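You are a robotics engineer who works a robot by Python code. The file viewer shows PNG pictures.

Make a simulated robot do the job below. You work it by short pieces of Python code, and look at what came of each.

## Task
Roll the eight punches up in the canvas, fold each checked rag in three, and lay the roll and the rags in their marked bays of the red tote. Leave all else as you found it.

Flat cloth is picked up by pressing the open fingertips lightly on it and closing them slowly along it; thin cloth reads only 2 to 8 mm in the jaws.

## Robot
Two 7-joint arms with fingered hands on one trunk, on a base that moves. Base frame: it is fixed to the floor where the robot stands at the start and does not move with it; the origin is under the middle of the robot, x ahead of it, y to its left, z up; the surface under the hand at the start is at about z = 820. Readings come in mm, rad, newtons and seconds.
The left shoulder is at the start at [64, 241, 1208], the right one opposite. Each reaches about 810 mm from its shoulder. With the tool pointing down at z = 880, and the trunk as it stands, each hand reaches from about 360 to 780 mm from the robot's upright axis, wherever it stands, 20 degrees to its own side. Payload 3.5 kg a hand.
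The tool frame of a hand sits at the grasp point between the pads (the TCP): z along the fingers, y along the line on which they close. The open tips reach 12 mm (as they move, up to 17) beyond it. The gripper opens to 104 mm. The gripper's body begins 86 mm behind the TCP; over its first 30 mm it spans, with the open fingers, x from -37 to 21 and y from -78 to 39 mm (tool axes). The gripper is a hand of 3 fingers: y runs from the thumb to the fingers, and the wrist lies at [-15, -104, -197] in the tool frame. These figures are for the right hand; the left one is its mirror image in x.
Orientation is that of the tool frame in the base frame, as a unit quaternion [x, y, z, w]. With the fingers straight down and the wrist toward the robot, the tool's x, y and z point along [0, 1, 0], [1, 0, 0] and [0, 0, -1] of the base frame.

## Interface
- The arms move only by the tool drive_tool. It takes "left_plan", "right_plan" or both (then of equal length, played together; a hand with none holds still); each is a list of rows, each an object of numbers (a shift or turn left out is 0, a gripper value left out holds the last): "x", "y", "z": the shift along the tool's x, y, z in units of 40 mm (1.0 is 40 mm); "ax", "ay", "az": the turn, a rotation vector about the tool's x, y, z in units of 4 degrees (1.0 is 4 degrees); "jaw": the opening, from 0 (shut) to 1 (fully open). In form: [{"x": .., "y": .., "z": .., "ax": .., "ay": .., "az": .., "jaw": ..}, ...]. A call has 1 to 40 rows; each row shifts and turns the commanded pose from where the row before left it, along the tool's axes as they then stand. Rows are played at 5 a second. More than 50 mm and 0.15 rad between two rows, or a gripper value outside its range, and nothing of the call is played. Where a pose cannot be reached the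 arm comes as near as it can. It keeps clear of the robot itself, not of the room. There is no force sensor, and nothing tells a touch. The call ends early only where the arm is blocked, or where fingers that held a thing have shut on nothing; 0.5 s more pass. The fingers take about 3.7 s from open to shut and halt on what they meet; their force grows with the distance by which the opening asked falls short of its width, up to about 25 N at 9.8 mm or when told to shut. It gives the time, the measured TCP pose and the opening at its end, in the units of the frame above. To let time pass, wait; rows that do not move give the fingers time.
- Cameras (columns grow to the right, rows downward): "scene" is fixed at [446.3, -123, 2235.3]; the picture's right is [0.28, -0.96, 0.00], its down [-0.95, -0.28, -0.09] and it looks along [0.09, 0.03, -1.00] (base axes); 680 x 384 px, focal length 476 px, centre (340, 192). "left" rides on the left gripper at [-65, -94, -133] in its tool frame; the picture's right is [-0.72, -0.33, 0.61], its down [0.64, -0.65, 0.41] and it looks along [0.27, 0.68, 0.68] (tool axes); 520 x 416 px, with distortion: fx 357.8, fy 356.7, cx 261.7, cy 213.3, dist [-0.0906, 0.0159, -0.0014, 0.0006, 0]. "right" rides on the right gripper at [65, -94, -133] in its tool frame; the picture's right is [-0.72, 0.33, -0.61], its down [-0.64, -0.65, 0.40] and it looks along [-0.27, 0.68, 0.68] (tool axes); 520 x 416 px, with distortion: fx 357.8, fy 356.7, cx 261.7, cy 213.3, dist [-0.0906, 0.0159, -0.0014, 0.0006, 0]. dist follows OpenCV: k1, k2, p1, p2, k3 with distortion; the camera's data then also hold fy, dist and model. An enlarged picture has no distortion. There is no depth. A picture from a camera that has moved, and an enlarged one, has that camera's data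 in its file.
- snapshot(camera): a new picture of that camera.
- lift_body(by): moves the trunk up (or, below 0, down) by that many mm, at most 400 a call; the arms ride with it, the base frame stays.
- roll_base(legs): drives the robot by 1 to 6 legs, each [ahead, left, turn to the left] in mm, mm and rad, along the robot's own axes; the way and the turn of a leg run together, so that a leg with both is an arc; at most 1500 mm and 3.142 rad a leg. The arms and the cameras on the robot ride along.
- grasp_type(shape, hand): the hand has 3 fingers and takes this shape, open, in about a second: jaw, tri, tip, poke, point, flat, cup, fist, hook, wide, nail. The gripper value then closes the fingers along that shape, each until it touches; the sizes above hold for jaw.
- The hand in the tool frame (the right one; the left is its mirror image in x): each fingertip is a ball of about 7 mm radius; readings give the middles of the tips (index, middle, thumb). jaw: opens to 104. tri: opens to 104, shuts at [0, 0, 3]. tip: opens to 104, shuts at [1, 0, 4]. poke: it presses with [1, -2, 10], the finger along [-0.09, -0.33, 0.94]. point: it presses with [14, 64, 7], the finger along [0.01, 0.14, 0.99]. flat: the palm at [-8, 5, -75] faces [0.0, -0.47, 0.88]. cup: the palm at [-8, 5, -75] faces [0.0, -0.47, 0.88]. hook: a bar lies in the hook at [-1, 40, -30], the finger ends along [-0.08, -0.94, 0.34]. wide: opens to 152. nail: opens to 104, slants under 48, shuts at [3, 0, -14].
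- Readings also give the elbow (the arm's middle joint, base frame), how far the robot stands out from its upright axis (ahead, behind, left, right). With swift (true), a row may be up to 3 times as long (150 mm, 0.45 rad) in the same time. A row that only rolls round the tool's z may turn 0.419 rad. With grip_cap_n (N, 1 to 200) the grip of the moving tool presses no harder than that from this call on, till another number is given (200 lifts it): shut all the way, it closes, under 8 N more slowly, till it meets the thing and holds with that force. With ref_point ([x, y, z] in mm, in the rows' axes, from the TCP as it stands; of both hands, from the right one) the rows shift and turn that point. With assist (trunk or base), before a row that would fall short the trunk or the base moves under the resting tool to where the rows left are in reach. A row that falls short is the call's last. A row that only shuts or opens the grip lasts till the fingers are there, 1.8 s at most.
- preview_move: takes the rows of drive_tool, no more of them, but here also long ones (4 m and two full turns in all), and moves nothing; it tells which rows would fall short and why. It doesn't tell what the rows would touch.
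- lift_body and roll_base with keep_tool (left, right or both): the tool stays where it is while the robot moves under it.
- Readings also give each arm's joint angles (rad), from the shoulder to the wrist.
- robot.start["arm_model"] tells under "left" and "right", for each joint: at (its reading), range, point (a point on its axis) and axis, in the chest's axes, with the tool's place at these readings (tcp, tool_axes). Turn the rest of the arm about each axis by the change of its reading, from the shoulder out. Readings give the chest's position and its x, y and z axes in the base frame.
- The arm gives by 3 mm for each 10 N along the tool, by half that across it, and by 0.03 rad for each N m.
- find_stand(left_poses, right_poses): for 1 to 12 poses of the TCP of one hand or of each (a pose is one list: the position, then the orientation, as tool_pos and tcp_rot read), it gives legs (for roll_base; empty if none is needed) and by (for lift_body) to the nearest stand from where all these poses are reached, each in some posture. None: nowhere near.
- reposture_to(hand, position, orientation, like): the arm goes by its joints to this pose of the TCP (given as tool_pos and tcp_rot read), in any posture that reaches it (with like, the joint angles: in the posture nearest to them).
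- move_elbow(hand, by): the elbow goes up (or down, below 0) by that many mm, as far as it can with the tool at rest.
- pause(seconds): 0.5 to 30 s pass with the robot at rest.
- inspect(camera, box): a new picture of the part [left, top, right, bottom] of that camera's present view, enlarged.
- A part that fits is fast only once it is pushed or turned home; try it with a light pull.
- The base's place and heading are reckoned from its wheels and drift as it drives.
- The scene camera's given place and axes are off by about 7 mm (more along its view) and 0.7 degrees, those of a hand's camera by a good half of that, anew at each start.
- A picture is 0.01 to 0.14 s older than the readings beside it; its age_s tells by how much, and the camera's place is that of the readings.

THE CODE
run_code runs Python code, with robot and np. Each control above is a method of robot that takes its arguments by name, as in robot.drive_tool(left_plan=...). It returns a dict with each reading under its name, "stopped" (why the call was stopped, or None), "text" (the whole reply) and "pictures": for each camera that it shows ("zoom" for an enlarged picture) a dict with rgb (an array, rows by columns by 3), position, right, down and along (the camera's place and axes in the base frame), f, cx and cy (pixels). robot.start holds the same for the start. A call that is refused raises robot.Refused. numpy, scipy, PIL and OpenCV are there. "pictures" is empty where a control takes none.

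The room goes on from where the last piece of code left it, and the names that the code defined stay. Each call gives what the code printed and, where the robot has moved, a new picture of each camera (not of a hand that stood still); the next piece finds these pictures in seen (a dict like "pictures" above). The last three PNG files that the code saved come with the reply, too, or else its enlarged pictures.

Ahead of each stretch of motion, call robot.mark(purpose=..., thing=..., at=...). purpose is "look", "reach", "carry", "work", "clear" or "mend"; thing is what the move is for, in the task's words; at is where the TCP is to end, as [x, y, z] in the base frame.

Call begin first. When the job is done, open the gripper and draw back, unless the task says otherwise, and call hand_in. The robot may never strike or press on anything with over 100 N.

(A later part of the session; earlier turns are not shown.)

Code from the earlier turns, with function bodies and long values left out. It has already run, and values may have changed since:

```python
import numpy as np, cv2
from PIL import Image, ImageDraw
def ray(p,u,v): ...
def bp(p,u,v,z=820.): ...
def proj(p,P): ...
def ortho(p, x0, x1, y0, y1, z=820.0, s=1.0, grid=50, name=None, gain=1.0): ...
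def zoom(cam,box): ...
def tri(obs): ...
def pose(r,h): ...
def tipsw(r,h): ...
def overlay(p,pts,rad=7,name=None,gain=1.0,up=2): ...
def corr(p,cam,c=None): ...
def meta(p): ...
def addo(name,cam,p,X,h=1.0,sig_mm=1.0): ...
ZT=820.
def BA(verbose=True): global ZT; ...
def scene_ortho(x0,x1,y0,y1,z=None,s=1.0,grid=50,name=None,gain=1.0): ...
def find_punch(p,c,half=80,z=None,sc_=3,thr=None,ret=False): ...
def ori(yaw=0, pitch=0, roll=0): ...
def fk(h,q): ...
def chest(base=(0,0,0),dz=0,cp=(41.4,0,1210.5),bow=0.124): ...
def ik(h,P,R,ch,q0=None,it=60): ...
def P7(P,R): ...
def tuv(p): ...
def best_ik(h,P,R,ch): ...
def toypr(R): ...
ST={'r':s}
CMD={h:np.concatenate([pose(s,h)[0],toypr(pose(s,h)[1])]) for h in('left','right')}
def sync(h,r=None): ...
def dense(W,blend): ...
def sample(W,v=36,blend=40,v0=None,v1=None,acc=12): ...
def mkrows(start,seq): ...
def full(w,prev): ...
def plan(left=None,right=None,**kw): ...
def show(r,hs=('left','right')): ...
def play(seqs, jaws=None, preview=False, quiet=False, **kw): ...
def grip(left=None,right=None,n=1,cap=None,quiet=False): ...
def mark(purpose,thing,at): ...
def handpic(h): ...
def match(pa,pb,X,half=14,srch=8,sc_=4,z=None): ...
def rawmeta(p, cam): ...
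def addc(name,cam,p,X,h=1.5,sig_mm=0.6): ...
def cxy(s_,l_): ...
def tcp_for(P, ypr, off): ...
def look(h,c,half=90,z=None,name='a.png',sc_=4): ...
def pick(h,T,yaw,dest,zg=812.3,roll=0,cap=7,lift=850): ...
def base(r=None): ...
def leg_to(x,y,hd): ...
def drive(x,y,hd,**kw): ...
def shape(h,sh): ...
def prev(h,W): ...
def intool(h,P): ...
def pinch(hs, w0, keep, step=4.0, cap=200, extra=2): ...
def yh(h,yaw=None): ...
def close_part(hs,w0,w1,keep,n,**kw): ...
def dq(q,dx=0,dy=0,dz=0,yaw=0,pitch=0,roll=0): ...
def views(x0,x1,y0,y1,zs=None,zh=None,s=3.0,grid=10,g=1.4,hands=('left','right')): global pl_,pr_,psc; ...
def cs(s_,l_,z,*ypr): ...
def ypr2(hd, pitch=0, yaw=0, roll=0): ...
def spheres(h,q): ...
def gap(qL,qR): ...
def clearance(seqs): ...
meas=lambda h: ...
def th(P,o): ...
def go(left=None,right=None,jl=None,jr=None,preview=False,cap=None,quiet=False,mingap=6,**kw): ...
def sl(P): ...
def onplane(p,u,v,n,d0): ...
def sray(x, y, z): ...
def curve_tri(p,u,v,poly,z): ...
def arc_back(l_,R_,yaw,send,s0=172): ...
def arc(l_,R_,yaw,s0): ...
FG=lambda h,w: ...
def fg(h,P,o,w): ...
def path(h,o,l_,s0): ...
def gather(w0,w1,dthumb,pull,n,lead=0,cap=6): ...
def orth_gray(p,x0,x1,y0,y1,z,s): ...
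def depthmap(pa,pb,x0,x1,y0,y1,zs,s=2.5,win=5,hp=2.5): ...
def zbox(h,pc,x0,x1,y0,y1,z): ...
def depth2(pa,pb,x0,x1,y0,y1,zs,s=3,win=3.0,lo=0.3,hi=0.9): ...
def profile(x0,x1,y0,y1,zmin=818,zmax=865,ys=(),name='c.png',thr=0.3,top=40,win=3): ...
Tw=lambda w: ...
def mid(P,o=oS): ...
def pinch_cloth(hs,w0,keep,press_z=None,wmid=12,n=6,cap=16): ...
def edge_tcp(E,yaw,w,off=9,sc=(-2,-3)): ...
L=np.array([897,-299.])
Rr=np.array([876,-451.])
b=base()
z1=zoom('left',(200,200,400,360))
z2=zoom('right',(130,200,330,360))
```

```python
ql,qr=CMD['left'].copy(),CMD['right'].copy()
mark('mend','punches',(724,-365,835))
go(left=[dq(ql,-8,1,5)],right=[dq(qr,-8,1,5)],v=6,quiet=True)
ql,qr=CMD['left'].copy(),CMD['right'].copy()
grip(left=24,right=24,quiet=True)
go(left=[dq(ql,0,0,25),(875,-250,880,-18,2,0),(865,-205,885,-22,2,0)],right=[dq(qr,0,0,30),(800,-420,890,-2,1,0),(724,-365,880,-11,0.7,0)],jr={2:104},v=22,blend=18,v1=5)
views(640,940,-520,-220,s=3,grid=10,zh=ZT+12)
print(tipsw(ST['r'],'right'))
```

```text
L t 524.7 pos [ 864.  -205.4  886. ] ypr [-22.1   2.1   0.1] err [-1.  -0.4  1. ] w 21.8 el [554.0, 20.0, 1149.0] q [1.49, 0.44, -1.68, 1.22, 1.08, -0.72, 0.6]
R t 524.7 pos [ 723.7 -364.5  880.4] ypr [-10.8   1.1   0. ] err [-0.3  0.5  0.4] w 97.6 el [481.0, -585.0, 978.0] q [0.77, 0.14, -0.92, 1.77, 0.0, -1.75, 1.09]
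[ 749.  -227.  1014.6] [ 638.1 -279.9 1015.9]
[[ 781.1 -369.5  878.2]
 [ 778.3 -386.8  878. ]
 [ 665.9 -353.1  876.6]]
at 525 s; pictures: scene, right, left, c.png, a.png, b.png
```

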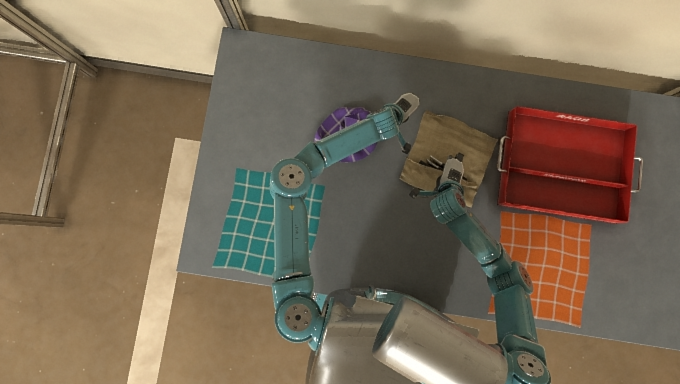

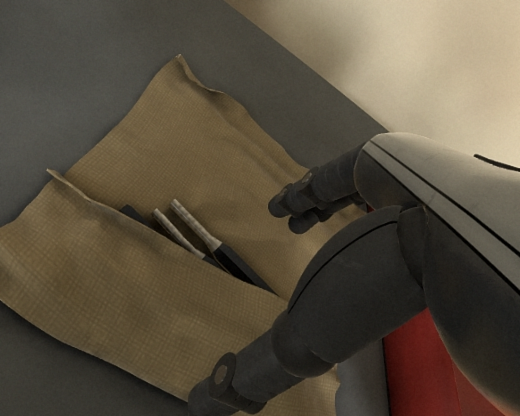

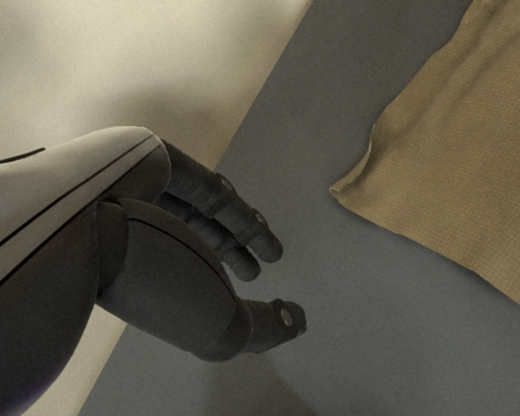

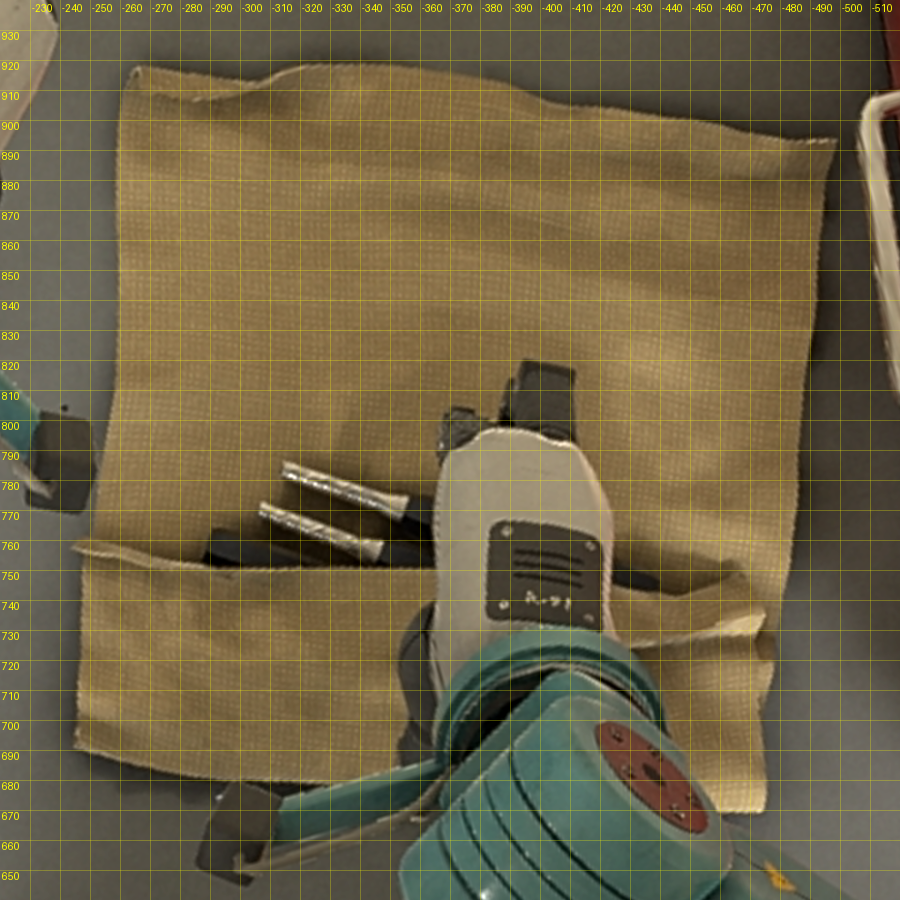

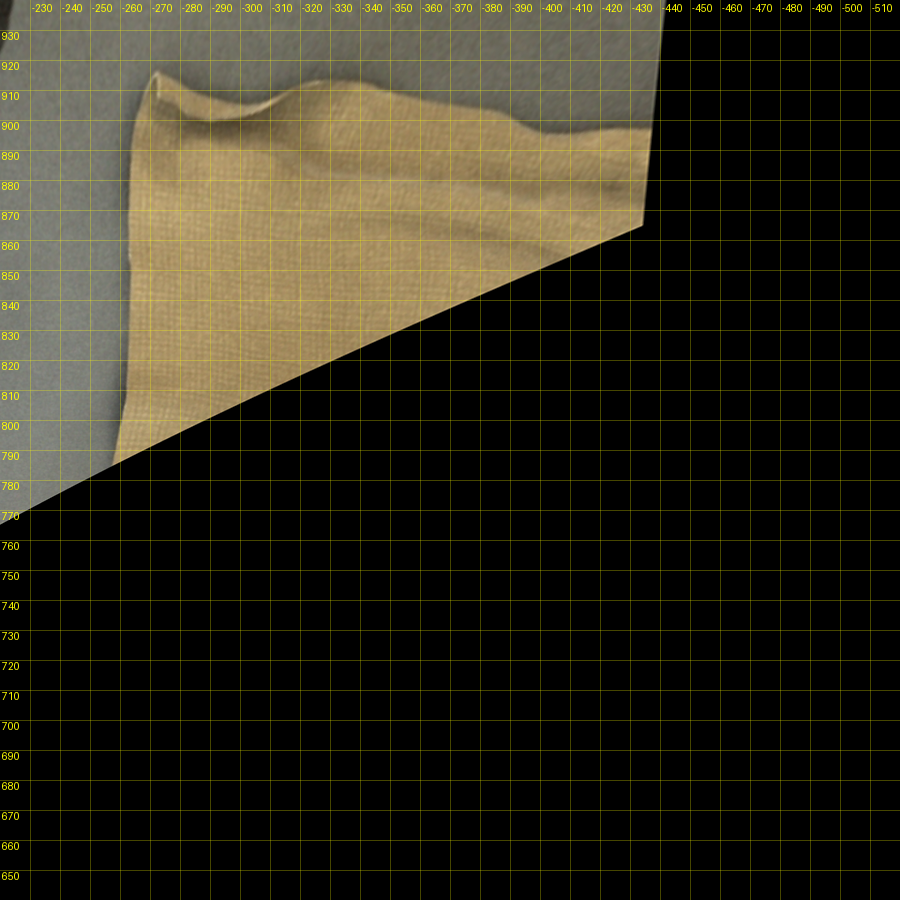

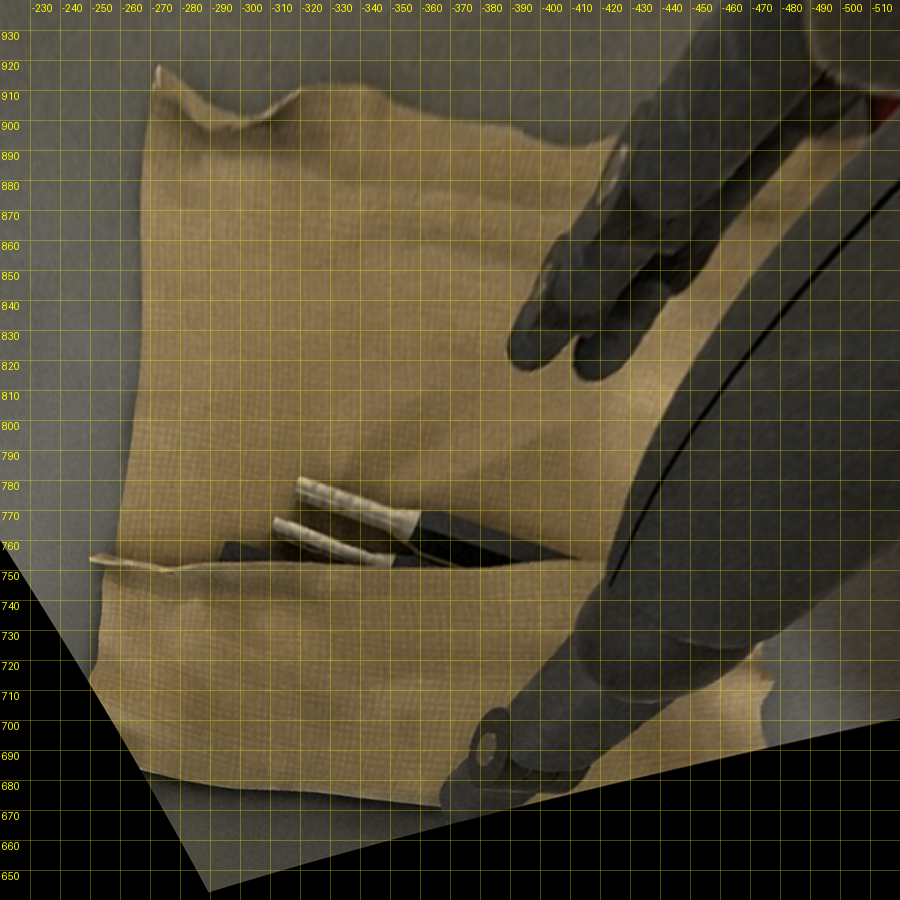

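```python
go(right=[(724,-365,834.8,-11,0.7,0)],v=12,v1=3)
q=CMD['right'].copy(); n=10; d=yh('right')
seq=np.array([dq(q,-d[0]*11*k/n,-d[1]*11*k/n,0) for k in range(1,n+1)])
r=play({'right':seq},{'right':{k:104-40*(k+1)/n for k in range(n)}},grip_cap_n=9)
r=grip(right=0,cap=7); print(r['right_fingertips'])
views(640,840,-500,-230,s=3.3,grid=10,zh=ZT+18,hands=('right',))
```

```text
R t 528.5 pos [ 724.  -365.3  834.8] ypr [-10.8   1.1   0. ] err [ 0.  -0.3  0. ] w 97.6 el [468.0, -590.0, 970.0] q [0.72, 0.16, -0.97, 1.68, -0.03, -1.62, 1.14]
R t 531.0 pos [ 713.2 -363.   835.2] ypr [-10.8   1.1   0. ] err [-0.  -0.1  0.4] w 86.4 el [463.0, -591.0, 966.0] q [0.7, 0.16, -0.98, 1.72, -0.04, -1.65, 1.14]
R t 536.2 pos [ 713.1 -363.1  835.8] ypr [-10.7   1.1   0. ] err [-0.1 -0.2  1. ] w 66.2 el [464.0, -591.0, 966.0] q [0.7, 0.16, -0.98, 1.72, -0.04, -1.65, 1.14]
[[5.8, 40.7, 3.2], [-11.3, 39.1, 4.5], [-0.3, -40.0, 2.8]]
[ 748.9 -227.1 1014.6] [ 627.2 -278.4  971.2]
at 537 s; pictures: scene, right, c.png, b.png
```

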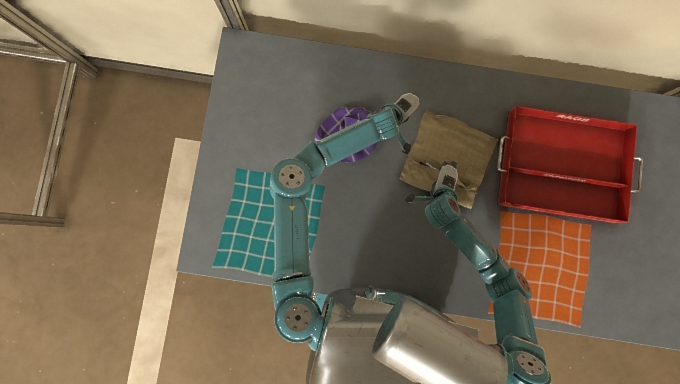

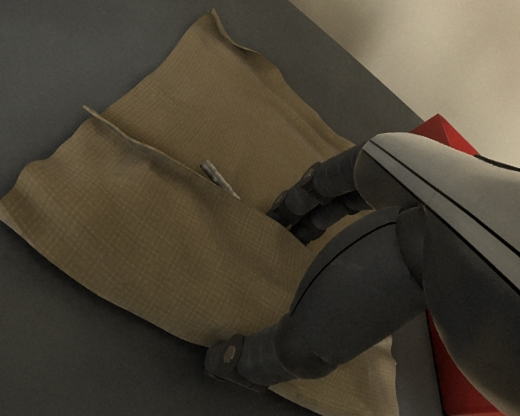

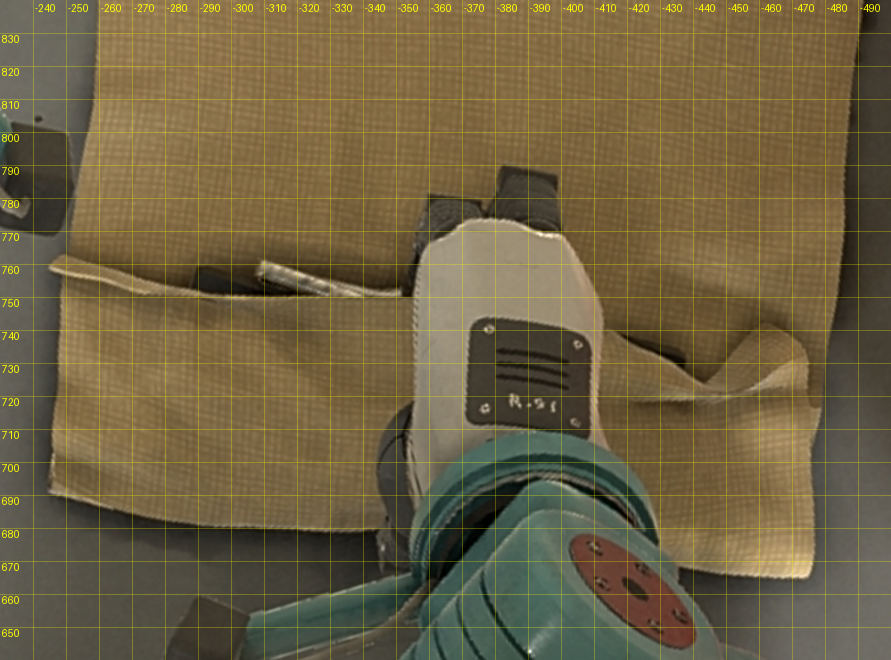

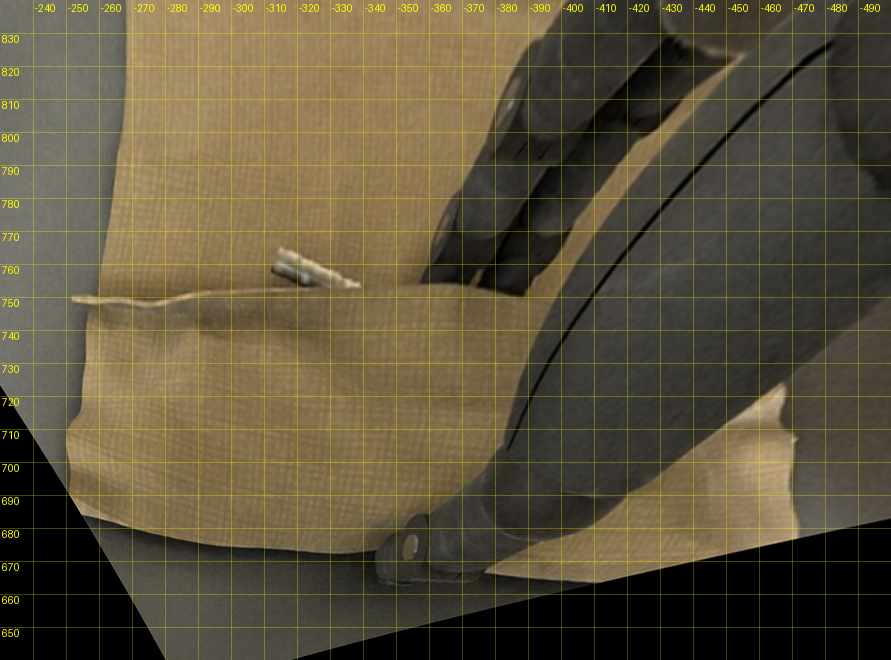

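```python
mark('reach','canvas far edge',(895,-375,850))
play({'right':np.tile(CMD['right'],(3,1))},{'right':{0:70,1:76,2:86}},quiet=True,grip_cap_n=16)
q=CMD['right'].copy()
L=np.array([904,-297.]); Rr=np.array([888,-452.])
go(right=[dq(q,0,0,45),(800,-425,890,0,1,0),(Rr[0],Rr[1],872,4,1,0),(Rr[0],Rr[1],852)],left=[(868,-210,885),(885,-250,882,-18,2,0),(L[0],L[1],872,-14,2,0),(L[0],L[1],852)],jr={4:24},jl=24,v=20,blend=18,v0=6,v1=4)
views(640,960,-520,-220,s=3,grid=10,zh=ZT+7)
print(tipsw(ST['r'],'left'),tipsw(ST['r'],'right'),gap(CMD['left'],CMD['right']))
```

```text
L t 541.3 pos [ 902.8 -296.9  852.8] ypr [-14.   2.   0.] err [-1.2  0.1  0.8] w 21.8 el [566.0, -120.0, 1124.0] q [1.41, -0.02, -1.66, 0.6, 1.09, -0.69, 0.61]
R t 541.3 pos [ 887.9 -452.2  852.5] ypr [4.1 1.  0.1] err [-0.1 -0.2  0.5] w 22.6 el [533.0, -604.0, 1040.0] q [1.02, 0.2, -0.78, 1.05, 0.38, -1.09, 0.54]
[ 792.7 -334.8  982.1] [ 783.4 -392.4  988.2]
[[ 920.5 -307.8  849.4]
 [ 923.3 -290.5  849.4]
 [ 883.  -292.   849. ]] [[ 906.1 -445.8  848.7]
 [ 907.9 -461.9  849.3]
 [ 868.8 -453.6  849.7]] (np.float64(15.9), (np.int64(0), np.int64(0)))
at 541 s; pictures: scene, right, left, c.png, a.png, b.png
```

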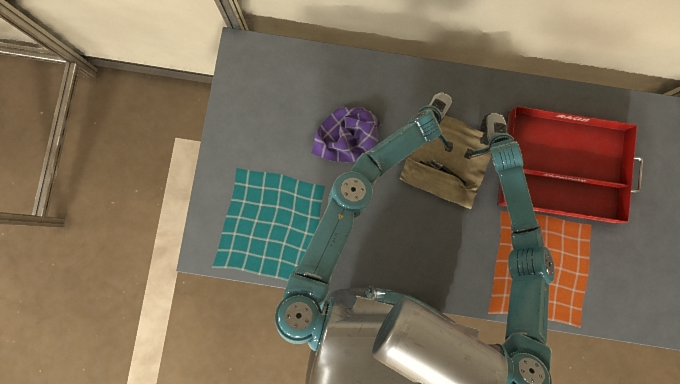

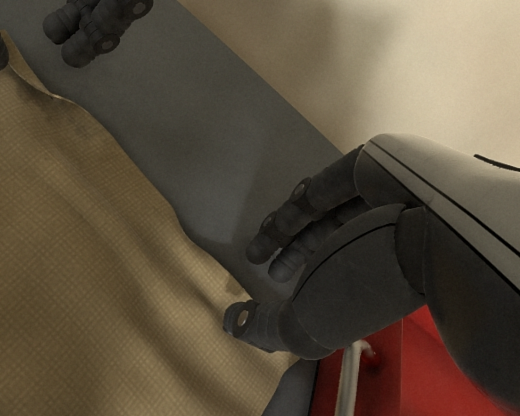

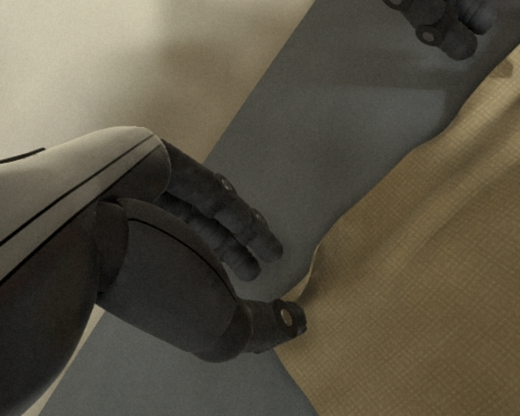

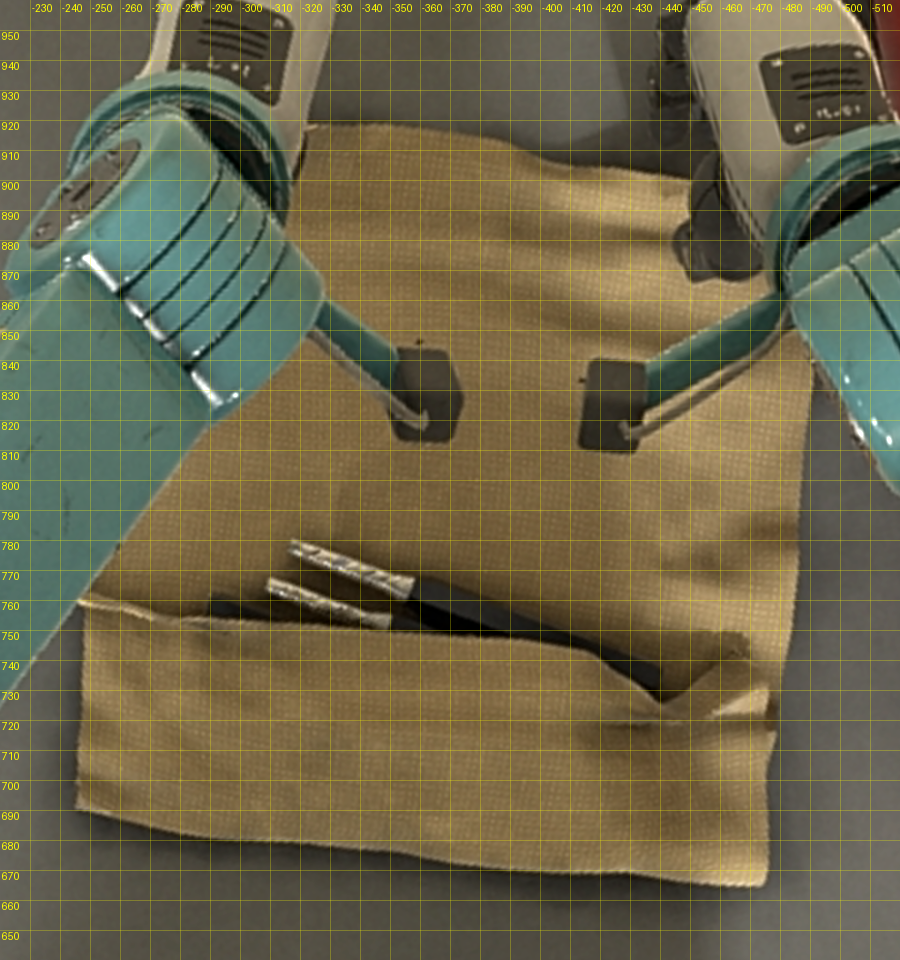

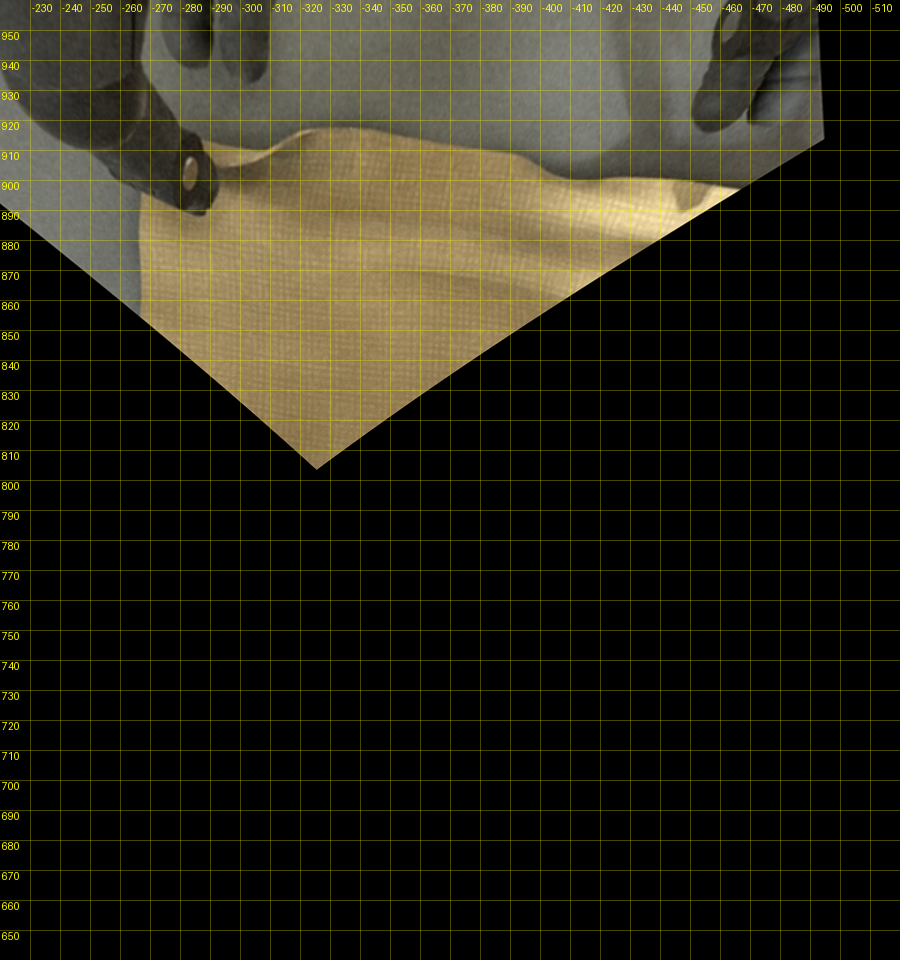

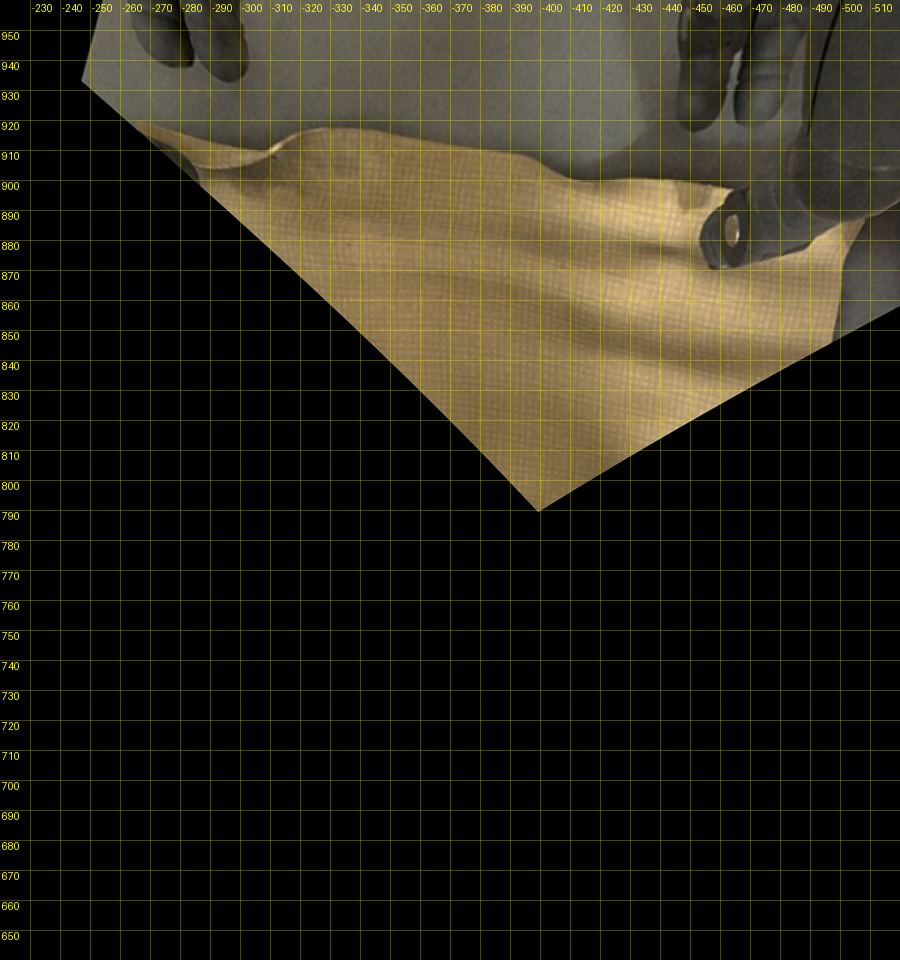

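```python
go(left=[(L[0]+2,L[1],829.5)],right=[(Rr[0]+2,Rr[1],829.5)],v=8,v1=2)
pinch_cloth(['left','right'],24,{'left':-0.4,'right':-0.4},n=4)
z1=zoom('left',(200,200,400,360)); Image.fromarray(np.clip(z1['rgb']*1.6,0,255).astype(np.uint8)).save('a.png')
z2=zoom('right',(130,200,330,360)); Image.fromarray(np.clip(z2['rgb']*1.8,0,255).astype(np.uint8)).save('b.png')
scene_ortho(640,940,-520,-220,s=3,grid=10,name='c.png',gain=1.3)
```

```text
L t 542.5 pos [ 904.4 -297.3  833.5] ypr [-14.1   2.    0. ] err [-1.6 -0.3  4. ] w 22.6 el [559.0, -146.0, 1113.0] q [1.36, -0.11, -1.62, 0.41, 1.14, -0.63, 0.48]
R t 542.5 pos [ 889.6 -450.9  833.3] ypr [4.1 1.  0.1] err [-0.4  1.1  3.8] w 22.8 el [532.0, -597.0, 1037.0] q [1.02, 0.17, -0.78, 0.97, 0.36, -1.02, 0.53]
[[-5.1, 7.9, 2.4], [10.9, 11.7, 2.9], [-1.1, -6.0, 1.2]]
[[5.5, 8.9, 3.1], [-11.3, 11.9, 3.1], [1.0, -5.6, 1.1]]
L t 545.6 pos [ 902.9 -296.8  831.4] ypr [-14.   2.   0.] err [-0.8 -0.4  0.4] w 6.0 el [560.0, -138.0, 1112.0] q [1.36, -0.09, -1.63, 0.46, 1.11, -0.64, 0.53]
R t 545.6 pos [ 887.1 -451.9  831.2] ypr [4.  1.  0.1] err [-0.5  0.3  0.2] w 6.6 el [530.0, -599.0, 1034.0] q [1.0, 0.18, -0.78, 1.0, 0.36, -1.03, 0.54]
[[-4.4, 5.5, 2.8], [11.0, 6.2, 1.0], [-0.2, -0.2, -1.3]]
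[[6.3, 8.1, 3.1], [-10.5, 6.6, 2.0], [0.7, -4.1, 0.7]]
at 546 s; pictures: scene, right, left, a.png, b.png, c.png
```

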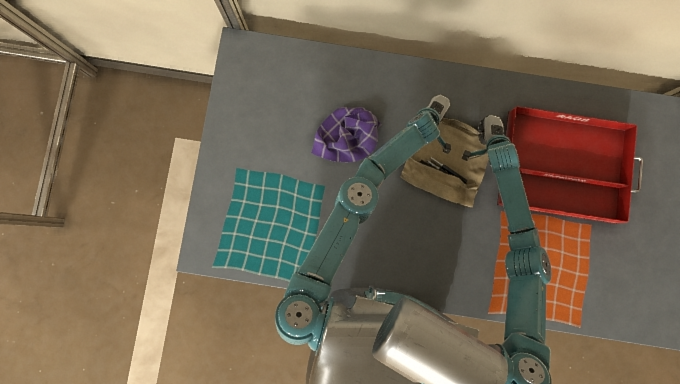

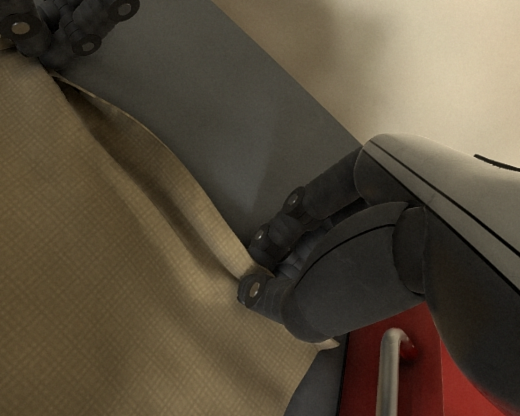

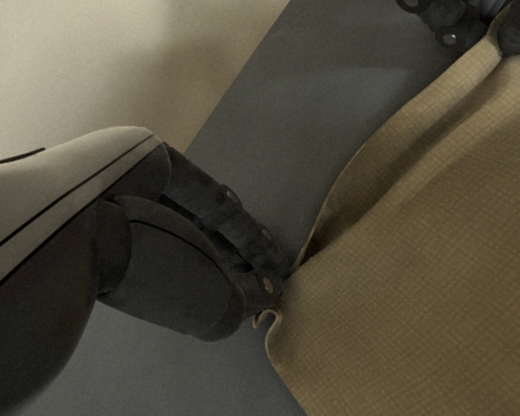

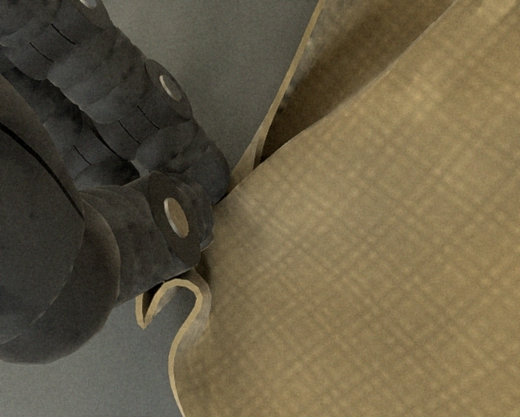

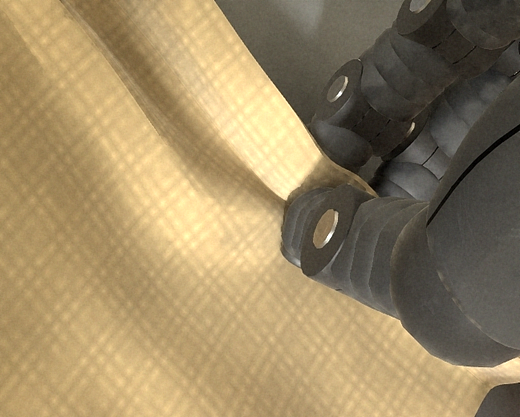

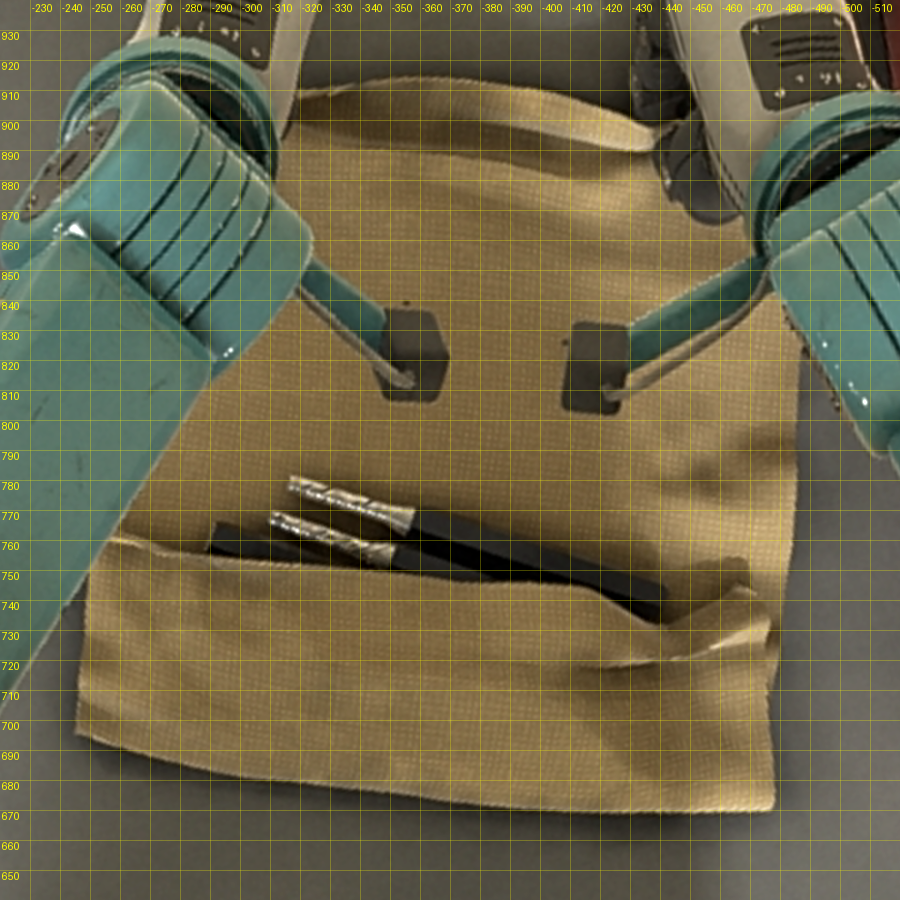

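```python
mark('work','canvas round the punches',(650,-356,880))
go(left=[(895,-296,865,-14,2),(850,-292,918,-13,1),(785,-287,947,-12,0),(720,-281,934,-12,0),(668,-276,888,-12,0)],
   right=[(879,-451,868,4,1),(830,-447,925,3,0),(762,-443,956,2,0),(695,-439,942,1,0),(644,-436,892,0,0)],v=14,blend=25,v0=4,v1=4)
views(580,840,-500,-220,s=3.2,grid=10,zh=ZT+22)
```

```text
L t 547.2 pos [ 875.8 -294.1  887.8] ypr [-13.5   1.8  -0.1] err [207.8 -18.1  -0.2] w 0.0 el [574.0, -68.0, 1150.0] q [1.51, 0.15, -1.72, 1.0, 0.99, -0.82, 0.89]
R t 547.2 pos [ 857.4 -449.5  891.8] ypr [ 3.5  0.6 -0. ] err [213.4 -13.5  -0.2] w 6.2 el [526.0, -627.0, 1035.0] q [1.0, 0.27, -0.78, 1.33, 0.38, -1.29, 0.62]
STOPPED: stopped in row 6 (left hand): the held thing left the tool; the commanded pose is now the measured one | time_s: 547.2
left_tool_pos: [875.8, -294.1, 887.8]
left_tcp_rot: [0.785, 0.619, 0.009, 0.013]
left_gripper_width: 0.0
left_shape: jaw
left_fingertips: [[-5.7, 4.9, 3.4], [11.4, 1.7, 3.4], [0.6, -4.0, 4.2]]
left_joint angles: [1.511, 0.147, -1.717, 1.0, 0.986, -0.82, 0.887]
left_elbow: [574.0, -68.0, 1150.0]
right_tool_pos: [857.4, -449.5, 891.8]
right_tcp_rot: [0.685, 0.728, 0.004, 0.004]
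right_g
Traceback (most recent call last):
  File "code190", line 3, in <module>
    go(left=[(895,-296,865,-14,2),(850,-292,918,-13,1),(785,-287,947,-12,0),(720,-281,934,-12,0),(668,-276,888,-12,0)],
    ~~^^^^^^^^^^^^^^^^^^^^^^^^^^^^^^^^^^^^^^^^^^^^^^^^^^^^^^^^^^^^^^^^^^^^^^^^^^^^^^^^^^^^^^^^^^^^^^^^^^^^^^^^^^^^^^^^^
  File "code63", line 13, in go
    return play(seqs,jaws,False,quiet,**({} if cap is None else dict(grip_cap_n=cap)))
  File "code12", line 64, in play
    raise RuntimeError('stopped: '+str(r['stopped']))
RuntimeError: stopped: stopped in row 6 (left hand): the held thing left the tool; the commanded pose is now the measured one
at 547 s; pictures: scene, right, left
```

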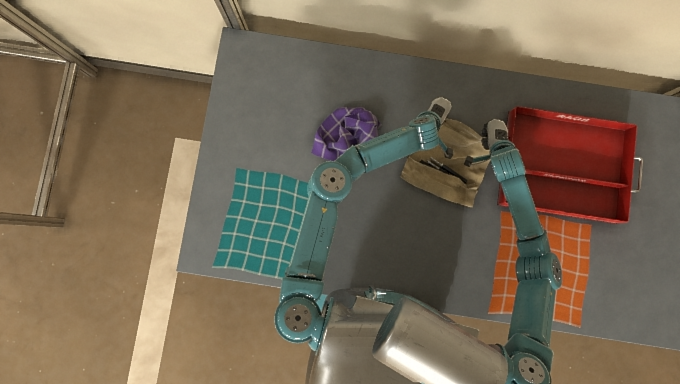

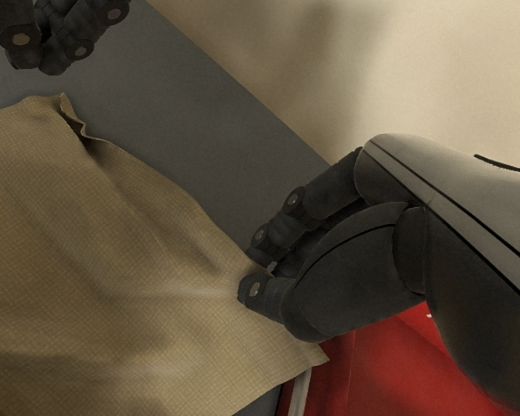

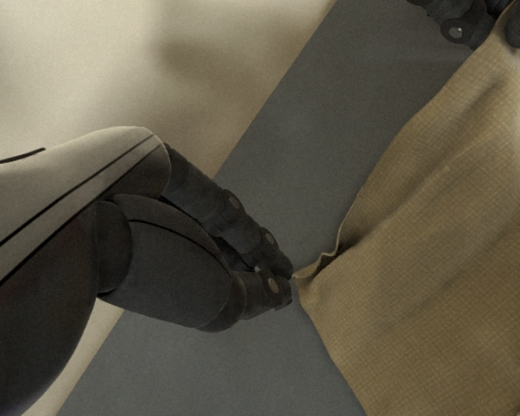

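```python
views(780,960,-440,-220,s=4,grid=10,zh=ZT+10)
z1=zoom('left',(240,150,440,350)); Image.fromarray(np.clip(z1['rgb']*1.6,0,255).astype(np.uint8)).save('c.png')
za,zb=profile(840,930,-400,-250,zmin=818,zmax=890,ys=(-275,-290,-305,-320,-340,-360),name='d.png',top=60)
ortho(za,840,930,-400,-250,z=ZT+12,s=6,grid=10,name='a.png',gain=1.5); ortho(zb,840,930,-400,-250,z=ZT+12,s=6,grid=10,name='b.png',gain=1.5)
Image.fromarray(np.clip(z1['rgb']*1.6,0,255).astype(np.uint8)).save('c.png')
```

```text
[ 766.5 -333.  1017.5] [ 754.2 -388.2 1027.8]
-275 875:-0 880:-0 885:-0 890:1 895:2 920:49 925:52
-290 860:63 865:5 870:5 875:4 880:-2 885:3 890:4 895:6 900:6 905:5 910:3 915:2
-305 850:21 855:15 860:16 865:16 870:10 875:10 880:9 885:27 890:21 895:7 900:7 905:7 910:5 915:5 920:-2
-320 845:21 850:25 855:19 860:28 865:21 870:15 875:40 880:30 885:24 890:18 895:12 900:9 905:7 910:6
-340 845:43 850:39 855:41 860:35 865:29 870:22 875:23 880:26 885:15 890:12 895:7 900:-2 905:15 910:15 915:14
-360 845:51 850:52 855:47 860:24 865:24 870:27 875:27 880:19 885:16 890:15 895:17 900:17 905:23 910:22 915:16
at 547 s; pictures: a.png, b.png, c.png
```

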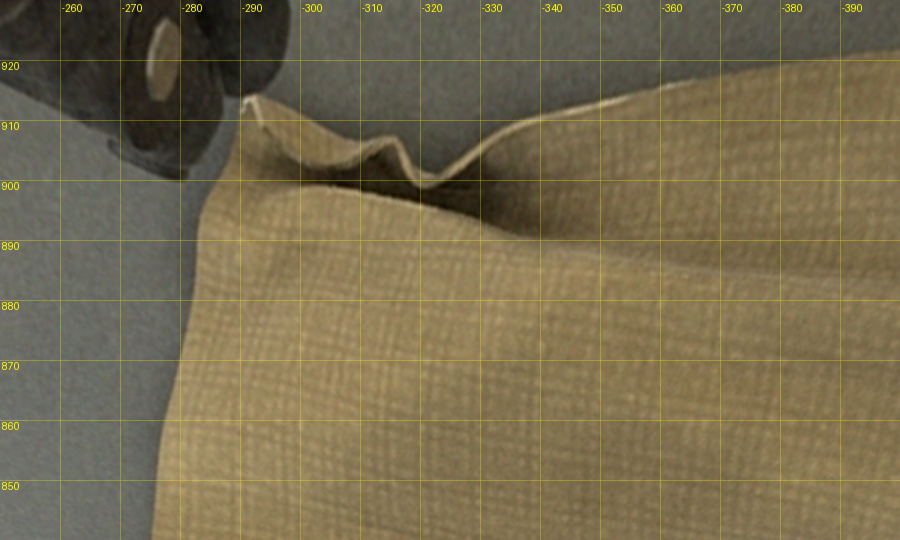

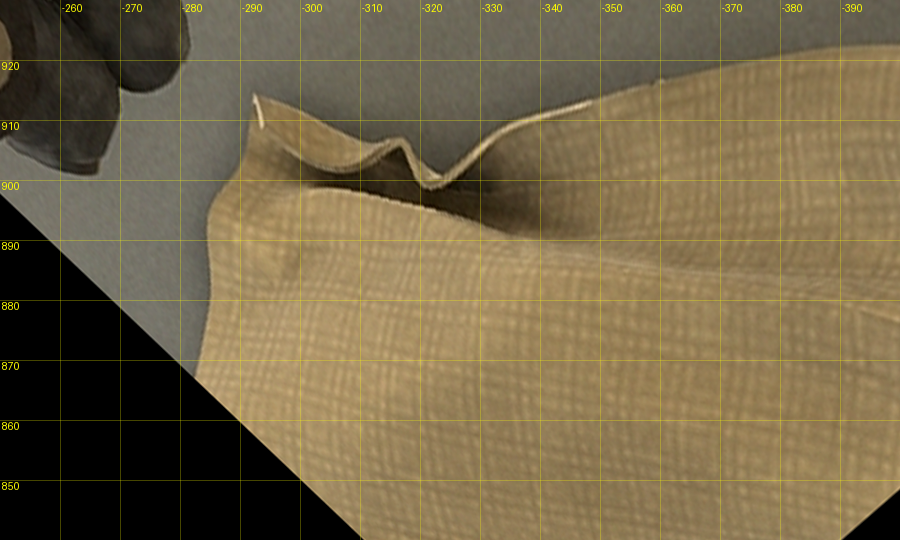

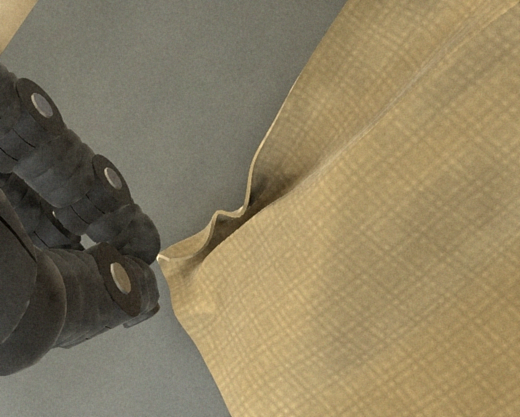

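```python
L=np.array([893,-309.])
mark('mend','canvas far edge',(L[0],L[1],829.5))
go(left=[(L[0],L[1],872,-22,1,0),(L[0],L[1],845),(L[0],L[1],829.3)],right=[(864,-451,880,6,1,0),(872,-451,862,6,1,0),(874,-451,852)],jl=38,v=9,blend=10,v1=2)
z1=zoom('left',(180,170,420,370)); Image.fromarray(np.clip(z1['rgb']*1.6,0,255).astype(np.uint8)).save('b.png')
pinch_cloth(['left'],38,{'left':0},n=6)
z1=zoom('left',(200,200,400,360)); Image.fromarray(np.clip(z1['rgb']*1.6,0,255).astype(np.uint8)).save('a.png')
z2=zoom('right',(0,0,200,160)); Image.fromarray(np.clip(z2['rgb']*1.8,0,255).astype(np.uint8)).save('c.png')
```

```text
L t 549.9 pos [ 892.9 -308.9  833.2] ypr [-22.    1.1  -0.2] err [-0.1  0.1  3.9] w 37.6 el [561.0, -134.0, 1113.0] q [1.37, -0.07, -1.61, 0.49, 1.24, -0.63, 0.31]
R t 549.9 pos [ 874.  -450.2  852.5] ypr [6.  1.1 0.1] err [0.  0.8 0.5] w 6.2 el [526.0, -615.0, 1032.0] q [0.99, 0.23, -0.79, 1.15, 0.39, -1.12, 0.54]
[[-4.9, 9.0, 3.6], [11.0, 12.3, 3.5], [-1.0, -7.0, 0.8]]
L t 553.7 pos [ 892.7 -309.6  831.9] ypr [-21.9   1.2  -0.3] err [-0.3 -0.6  1.1] w 6.2 el [561.0, -134.0, 1112.0] q [1.37, -0.07, -1.62, 0.49, 1.23, -0.63, 0.32]
[[-6.0, 8.5, 2.9], [10.5, 8.4, 2.3], [-0.6, -6.0, 0.5]]
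at 554 s; pictures: scene, right, left, b.png, a.png, c.png
```

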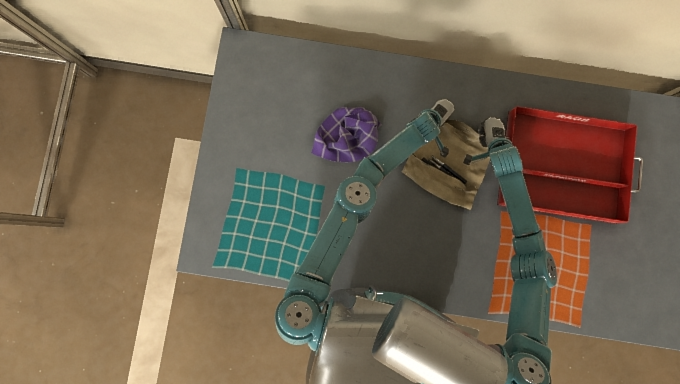

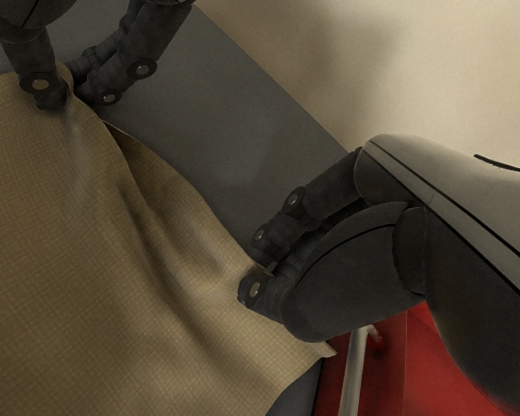

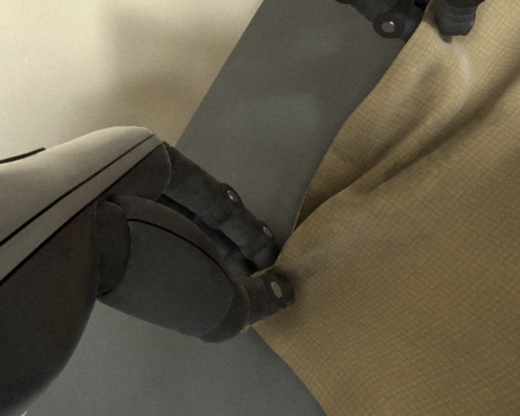

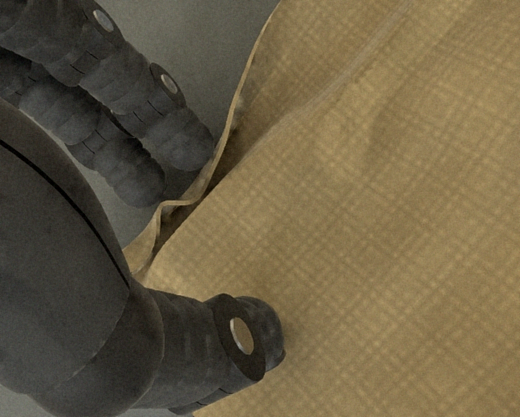

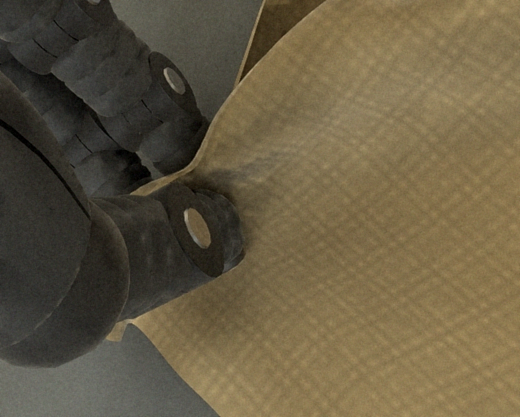

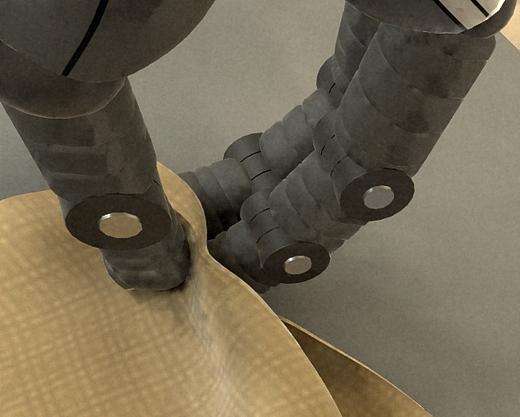

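```python
scene_ortho(640,940,-520,-220,s=3,grid=10,name='c.png',gain=1.3)
```

```text
at 554 s; pictures: c.png
```

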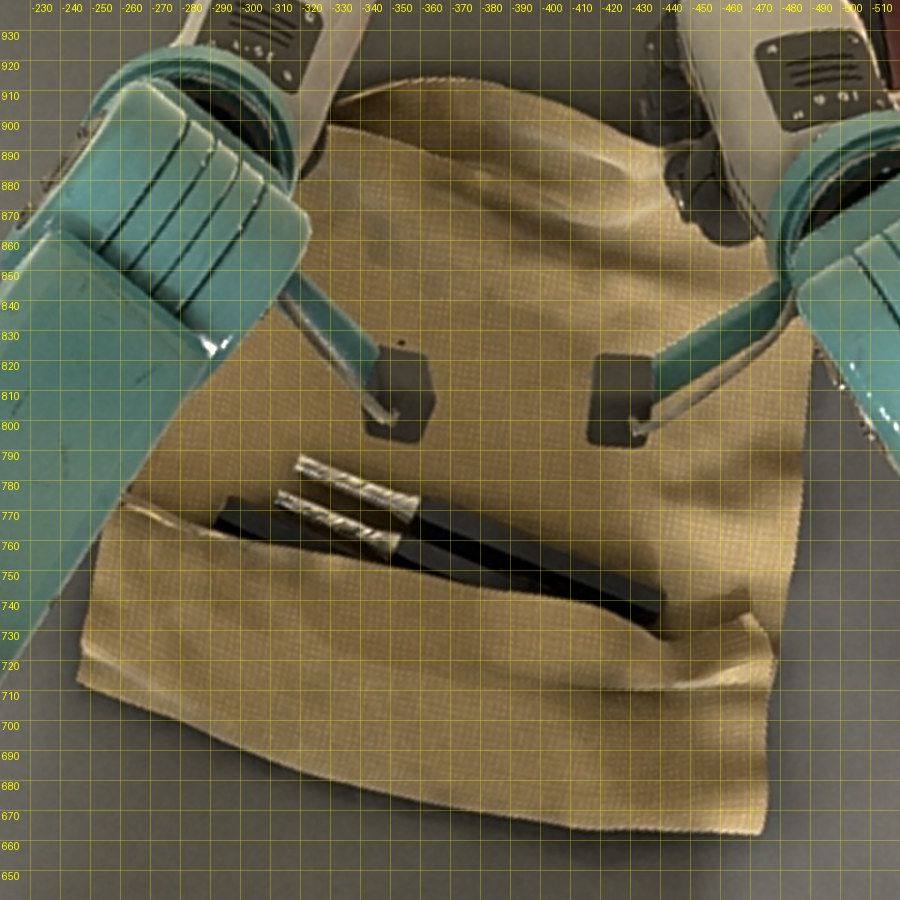

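```python
mark('work','canvas round the punches',(665,-350,880))
go(left=[(884,-307,865,-22,1),(845,-300,910,-22,1),(790,-292,930,-21,0),(735,-284,915,-20,0),(695,-278,880,-20,0)],
   right=[(866,-450,882,5,1),(822,-445,932,3,0),(756,-438,955,0,0),(690,-432,940,-3,0),(642,-427,890,-5,0)],v=13,blend=25,v0=4,v1=4)
views(580,840,-500,-220,s=3.2,grid=10,zh=ZT+22)
```

```text
L t 559.2 pos [ 695.5 -278.3  879.6] ypr [-20.4  -0.1   0.2] err [ 0.5 -0.3 -0.4] w 5.6 el [547.0, 36.0, 1148.0] q [1.5, 0.5, -1.79, 1.93, 0.65, -1.12, 1.34]
R t 559.2 pos [ 642.2 -426.6  890. ] ypr [-4.9  0.1  0.1] err [0.2 0.4 0. ] w 4.4 el [441.0, -668.0, 969.0] q [0.63, 0.42, -0.92, 2.22, 0.1, -1.85, 1.09]
[ 586.2 -306.  1012.3] [ 550.5 -351.2 1027.1]
at 559 s; pictures: scene, right, left, c.png, a.png, b.png
```

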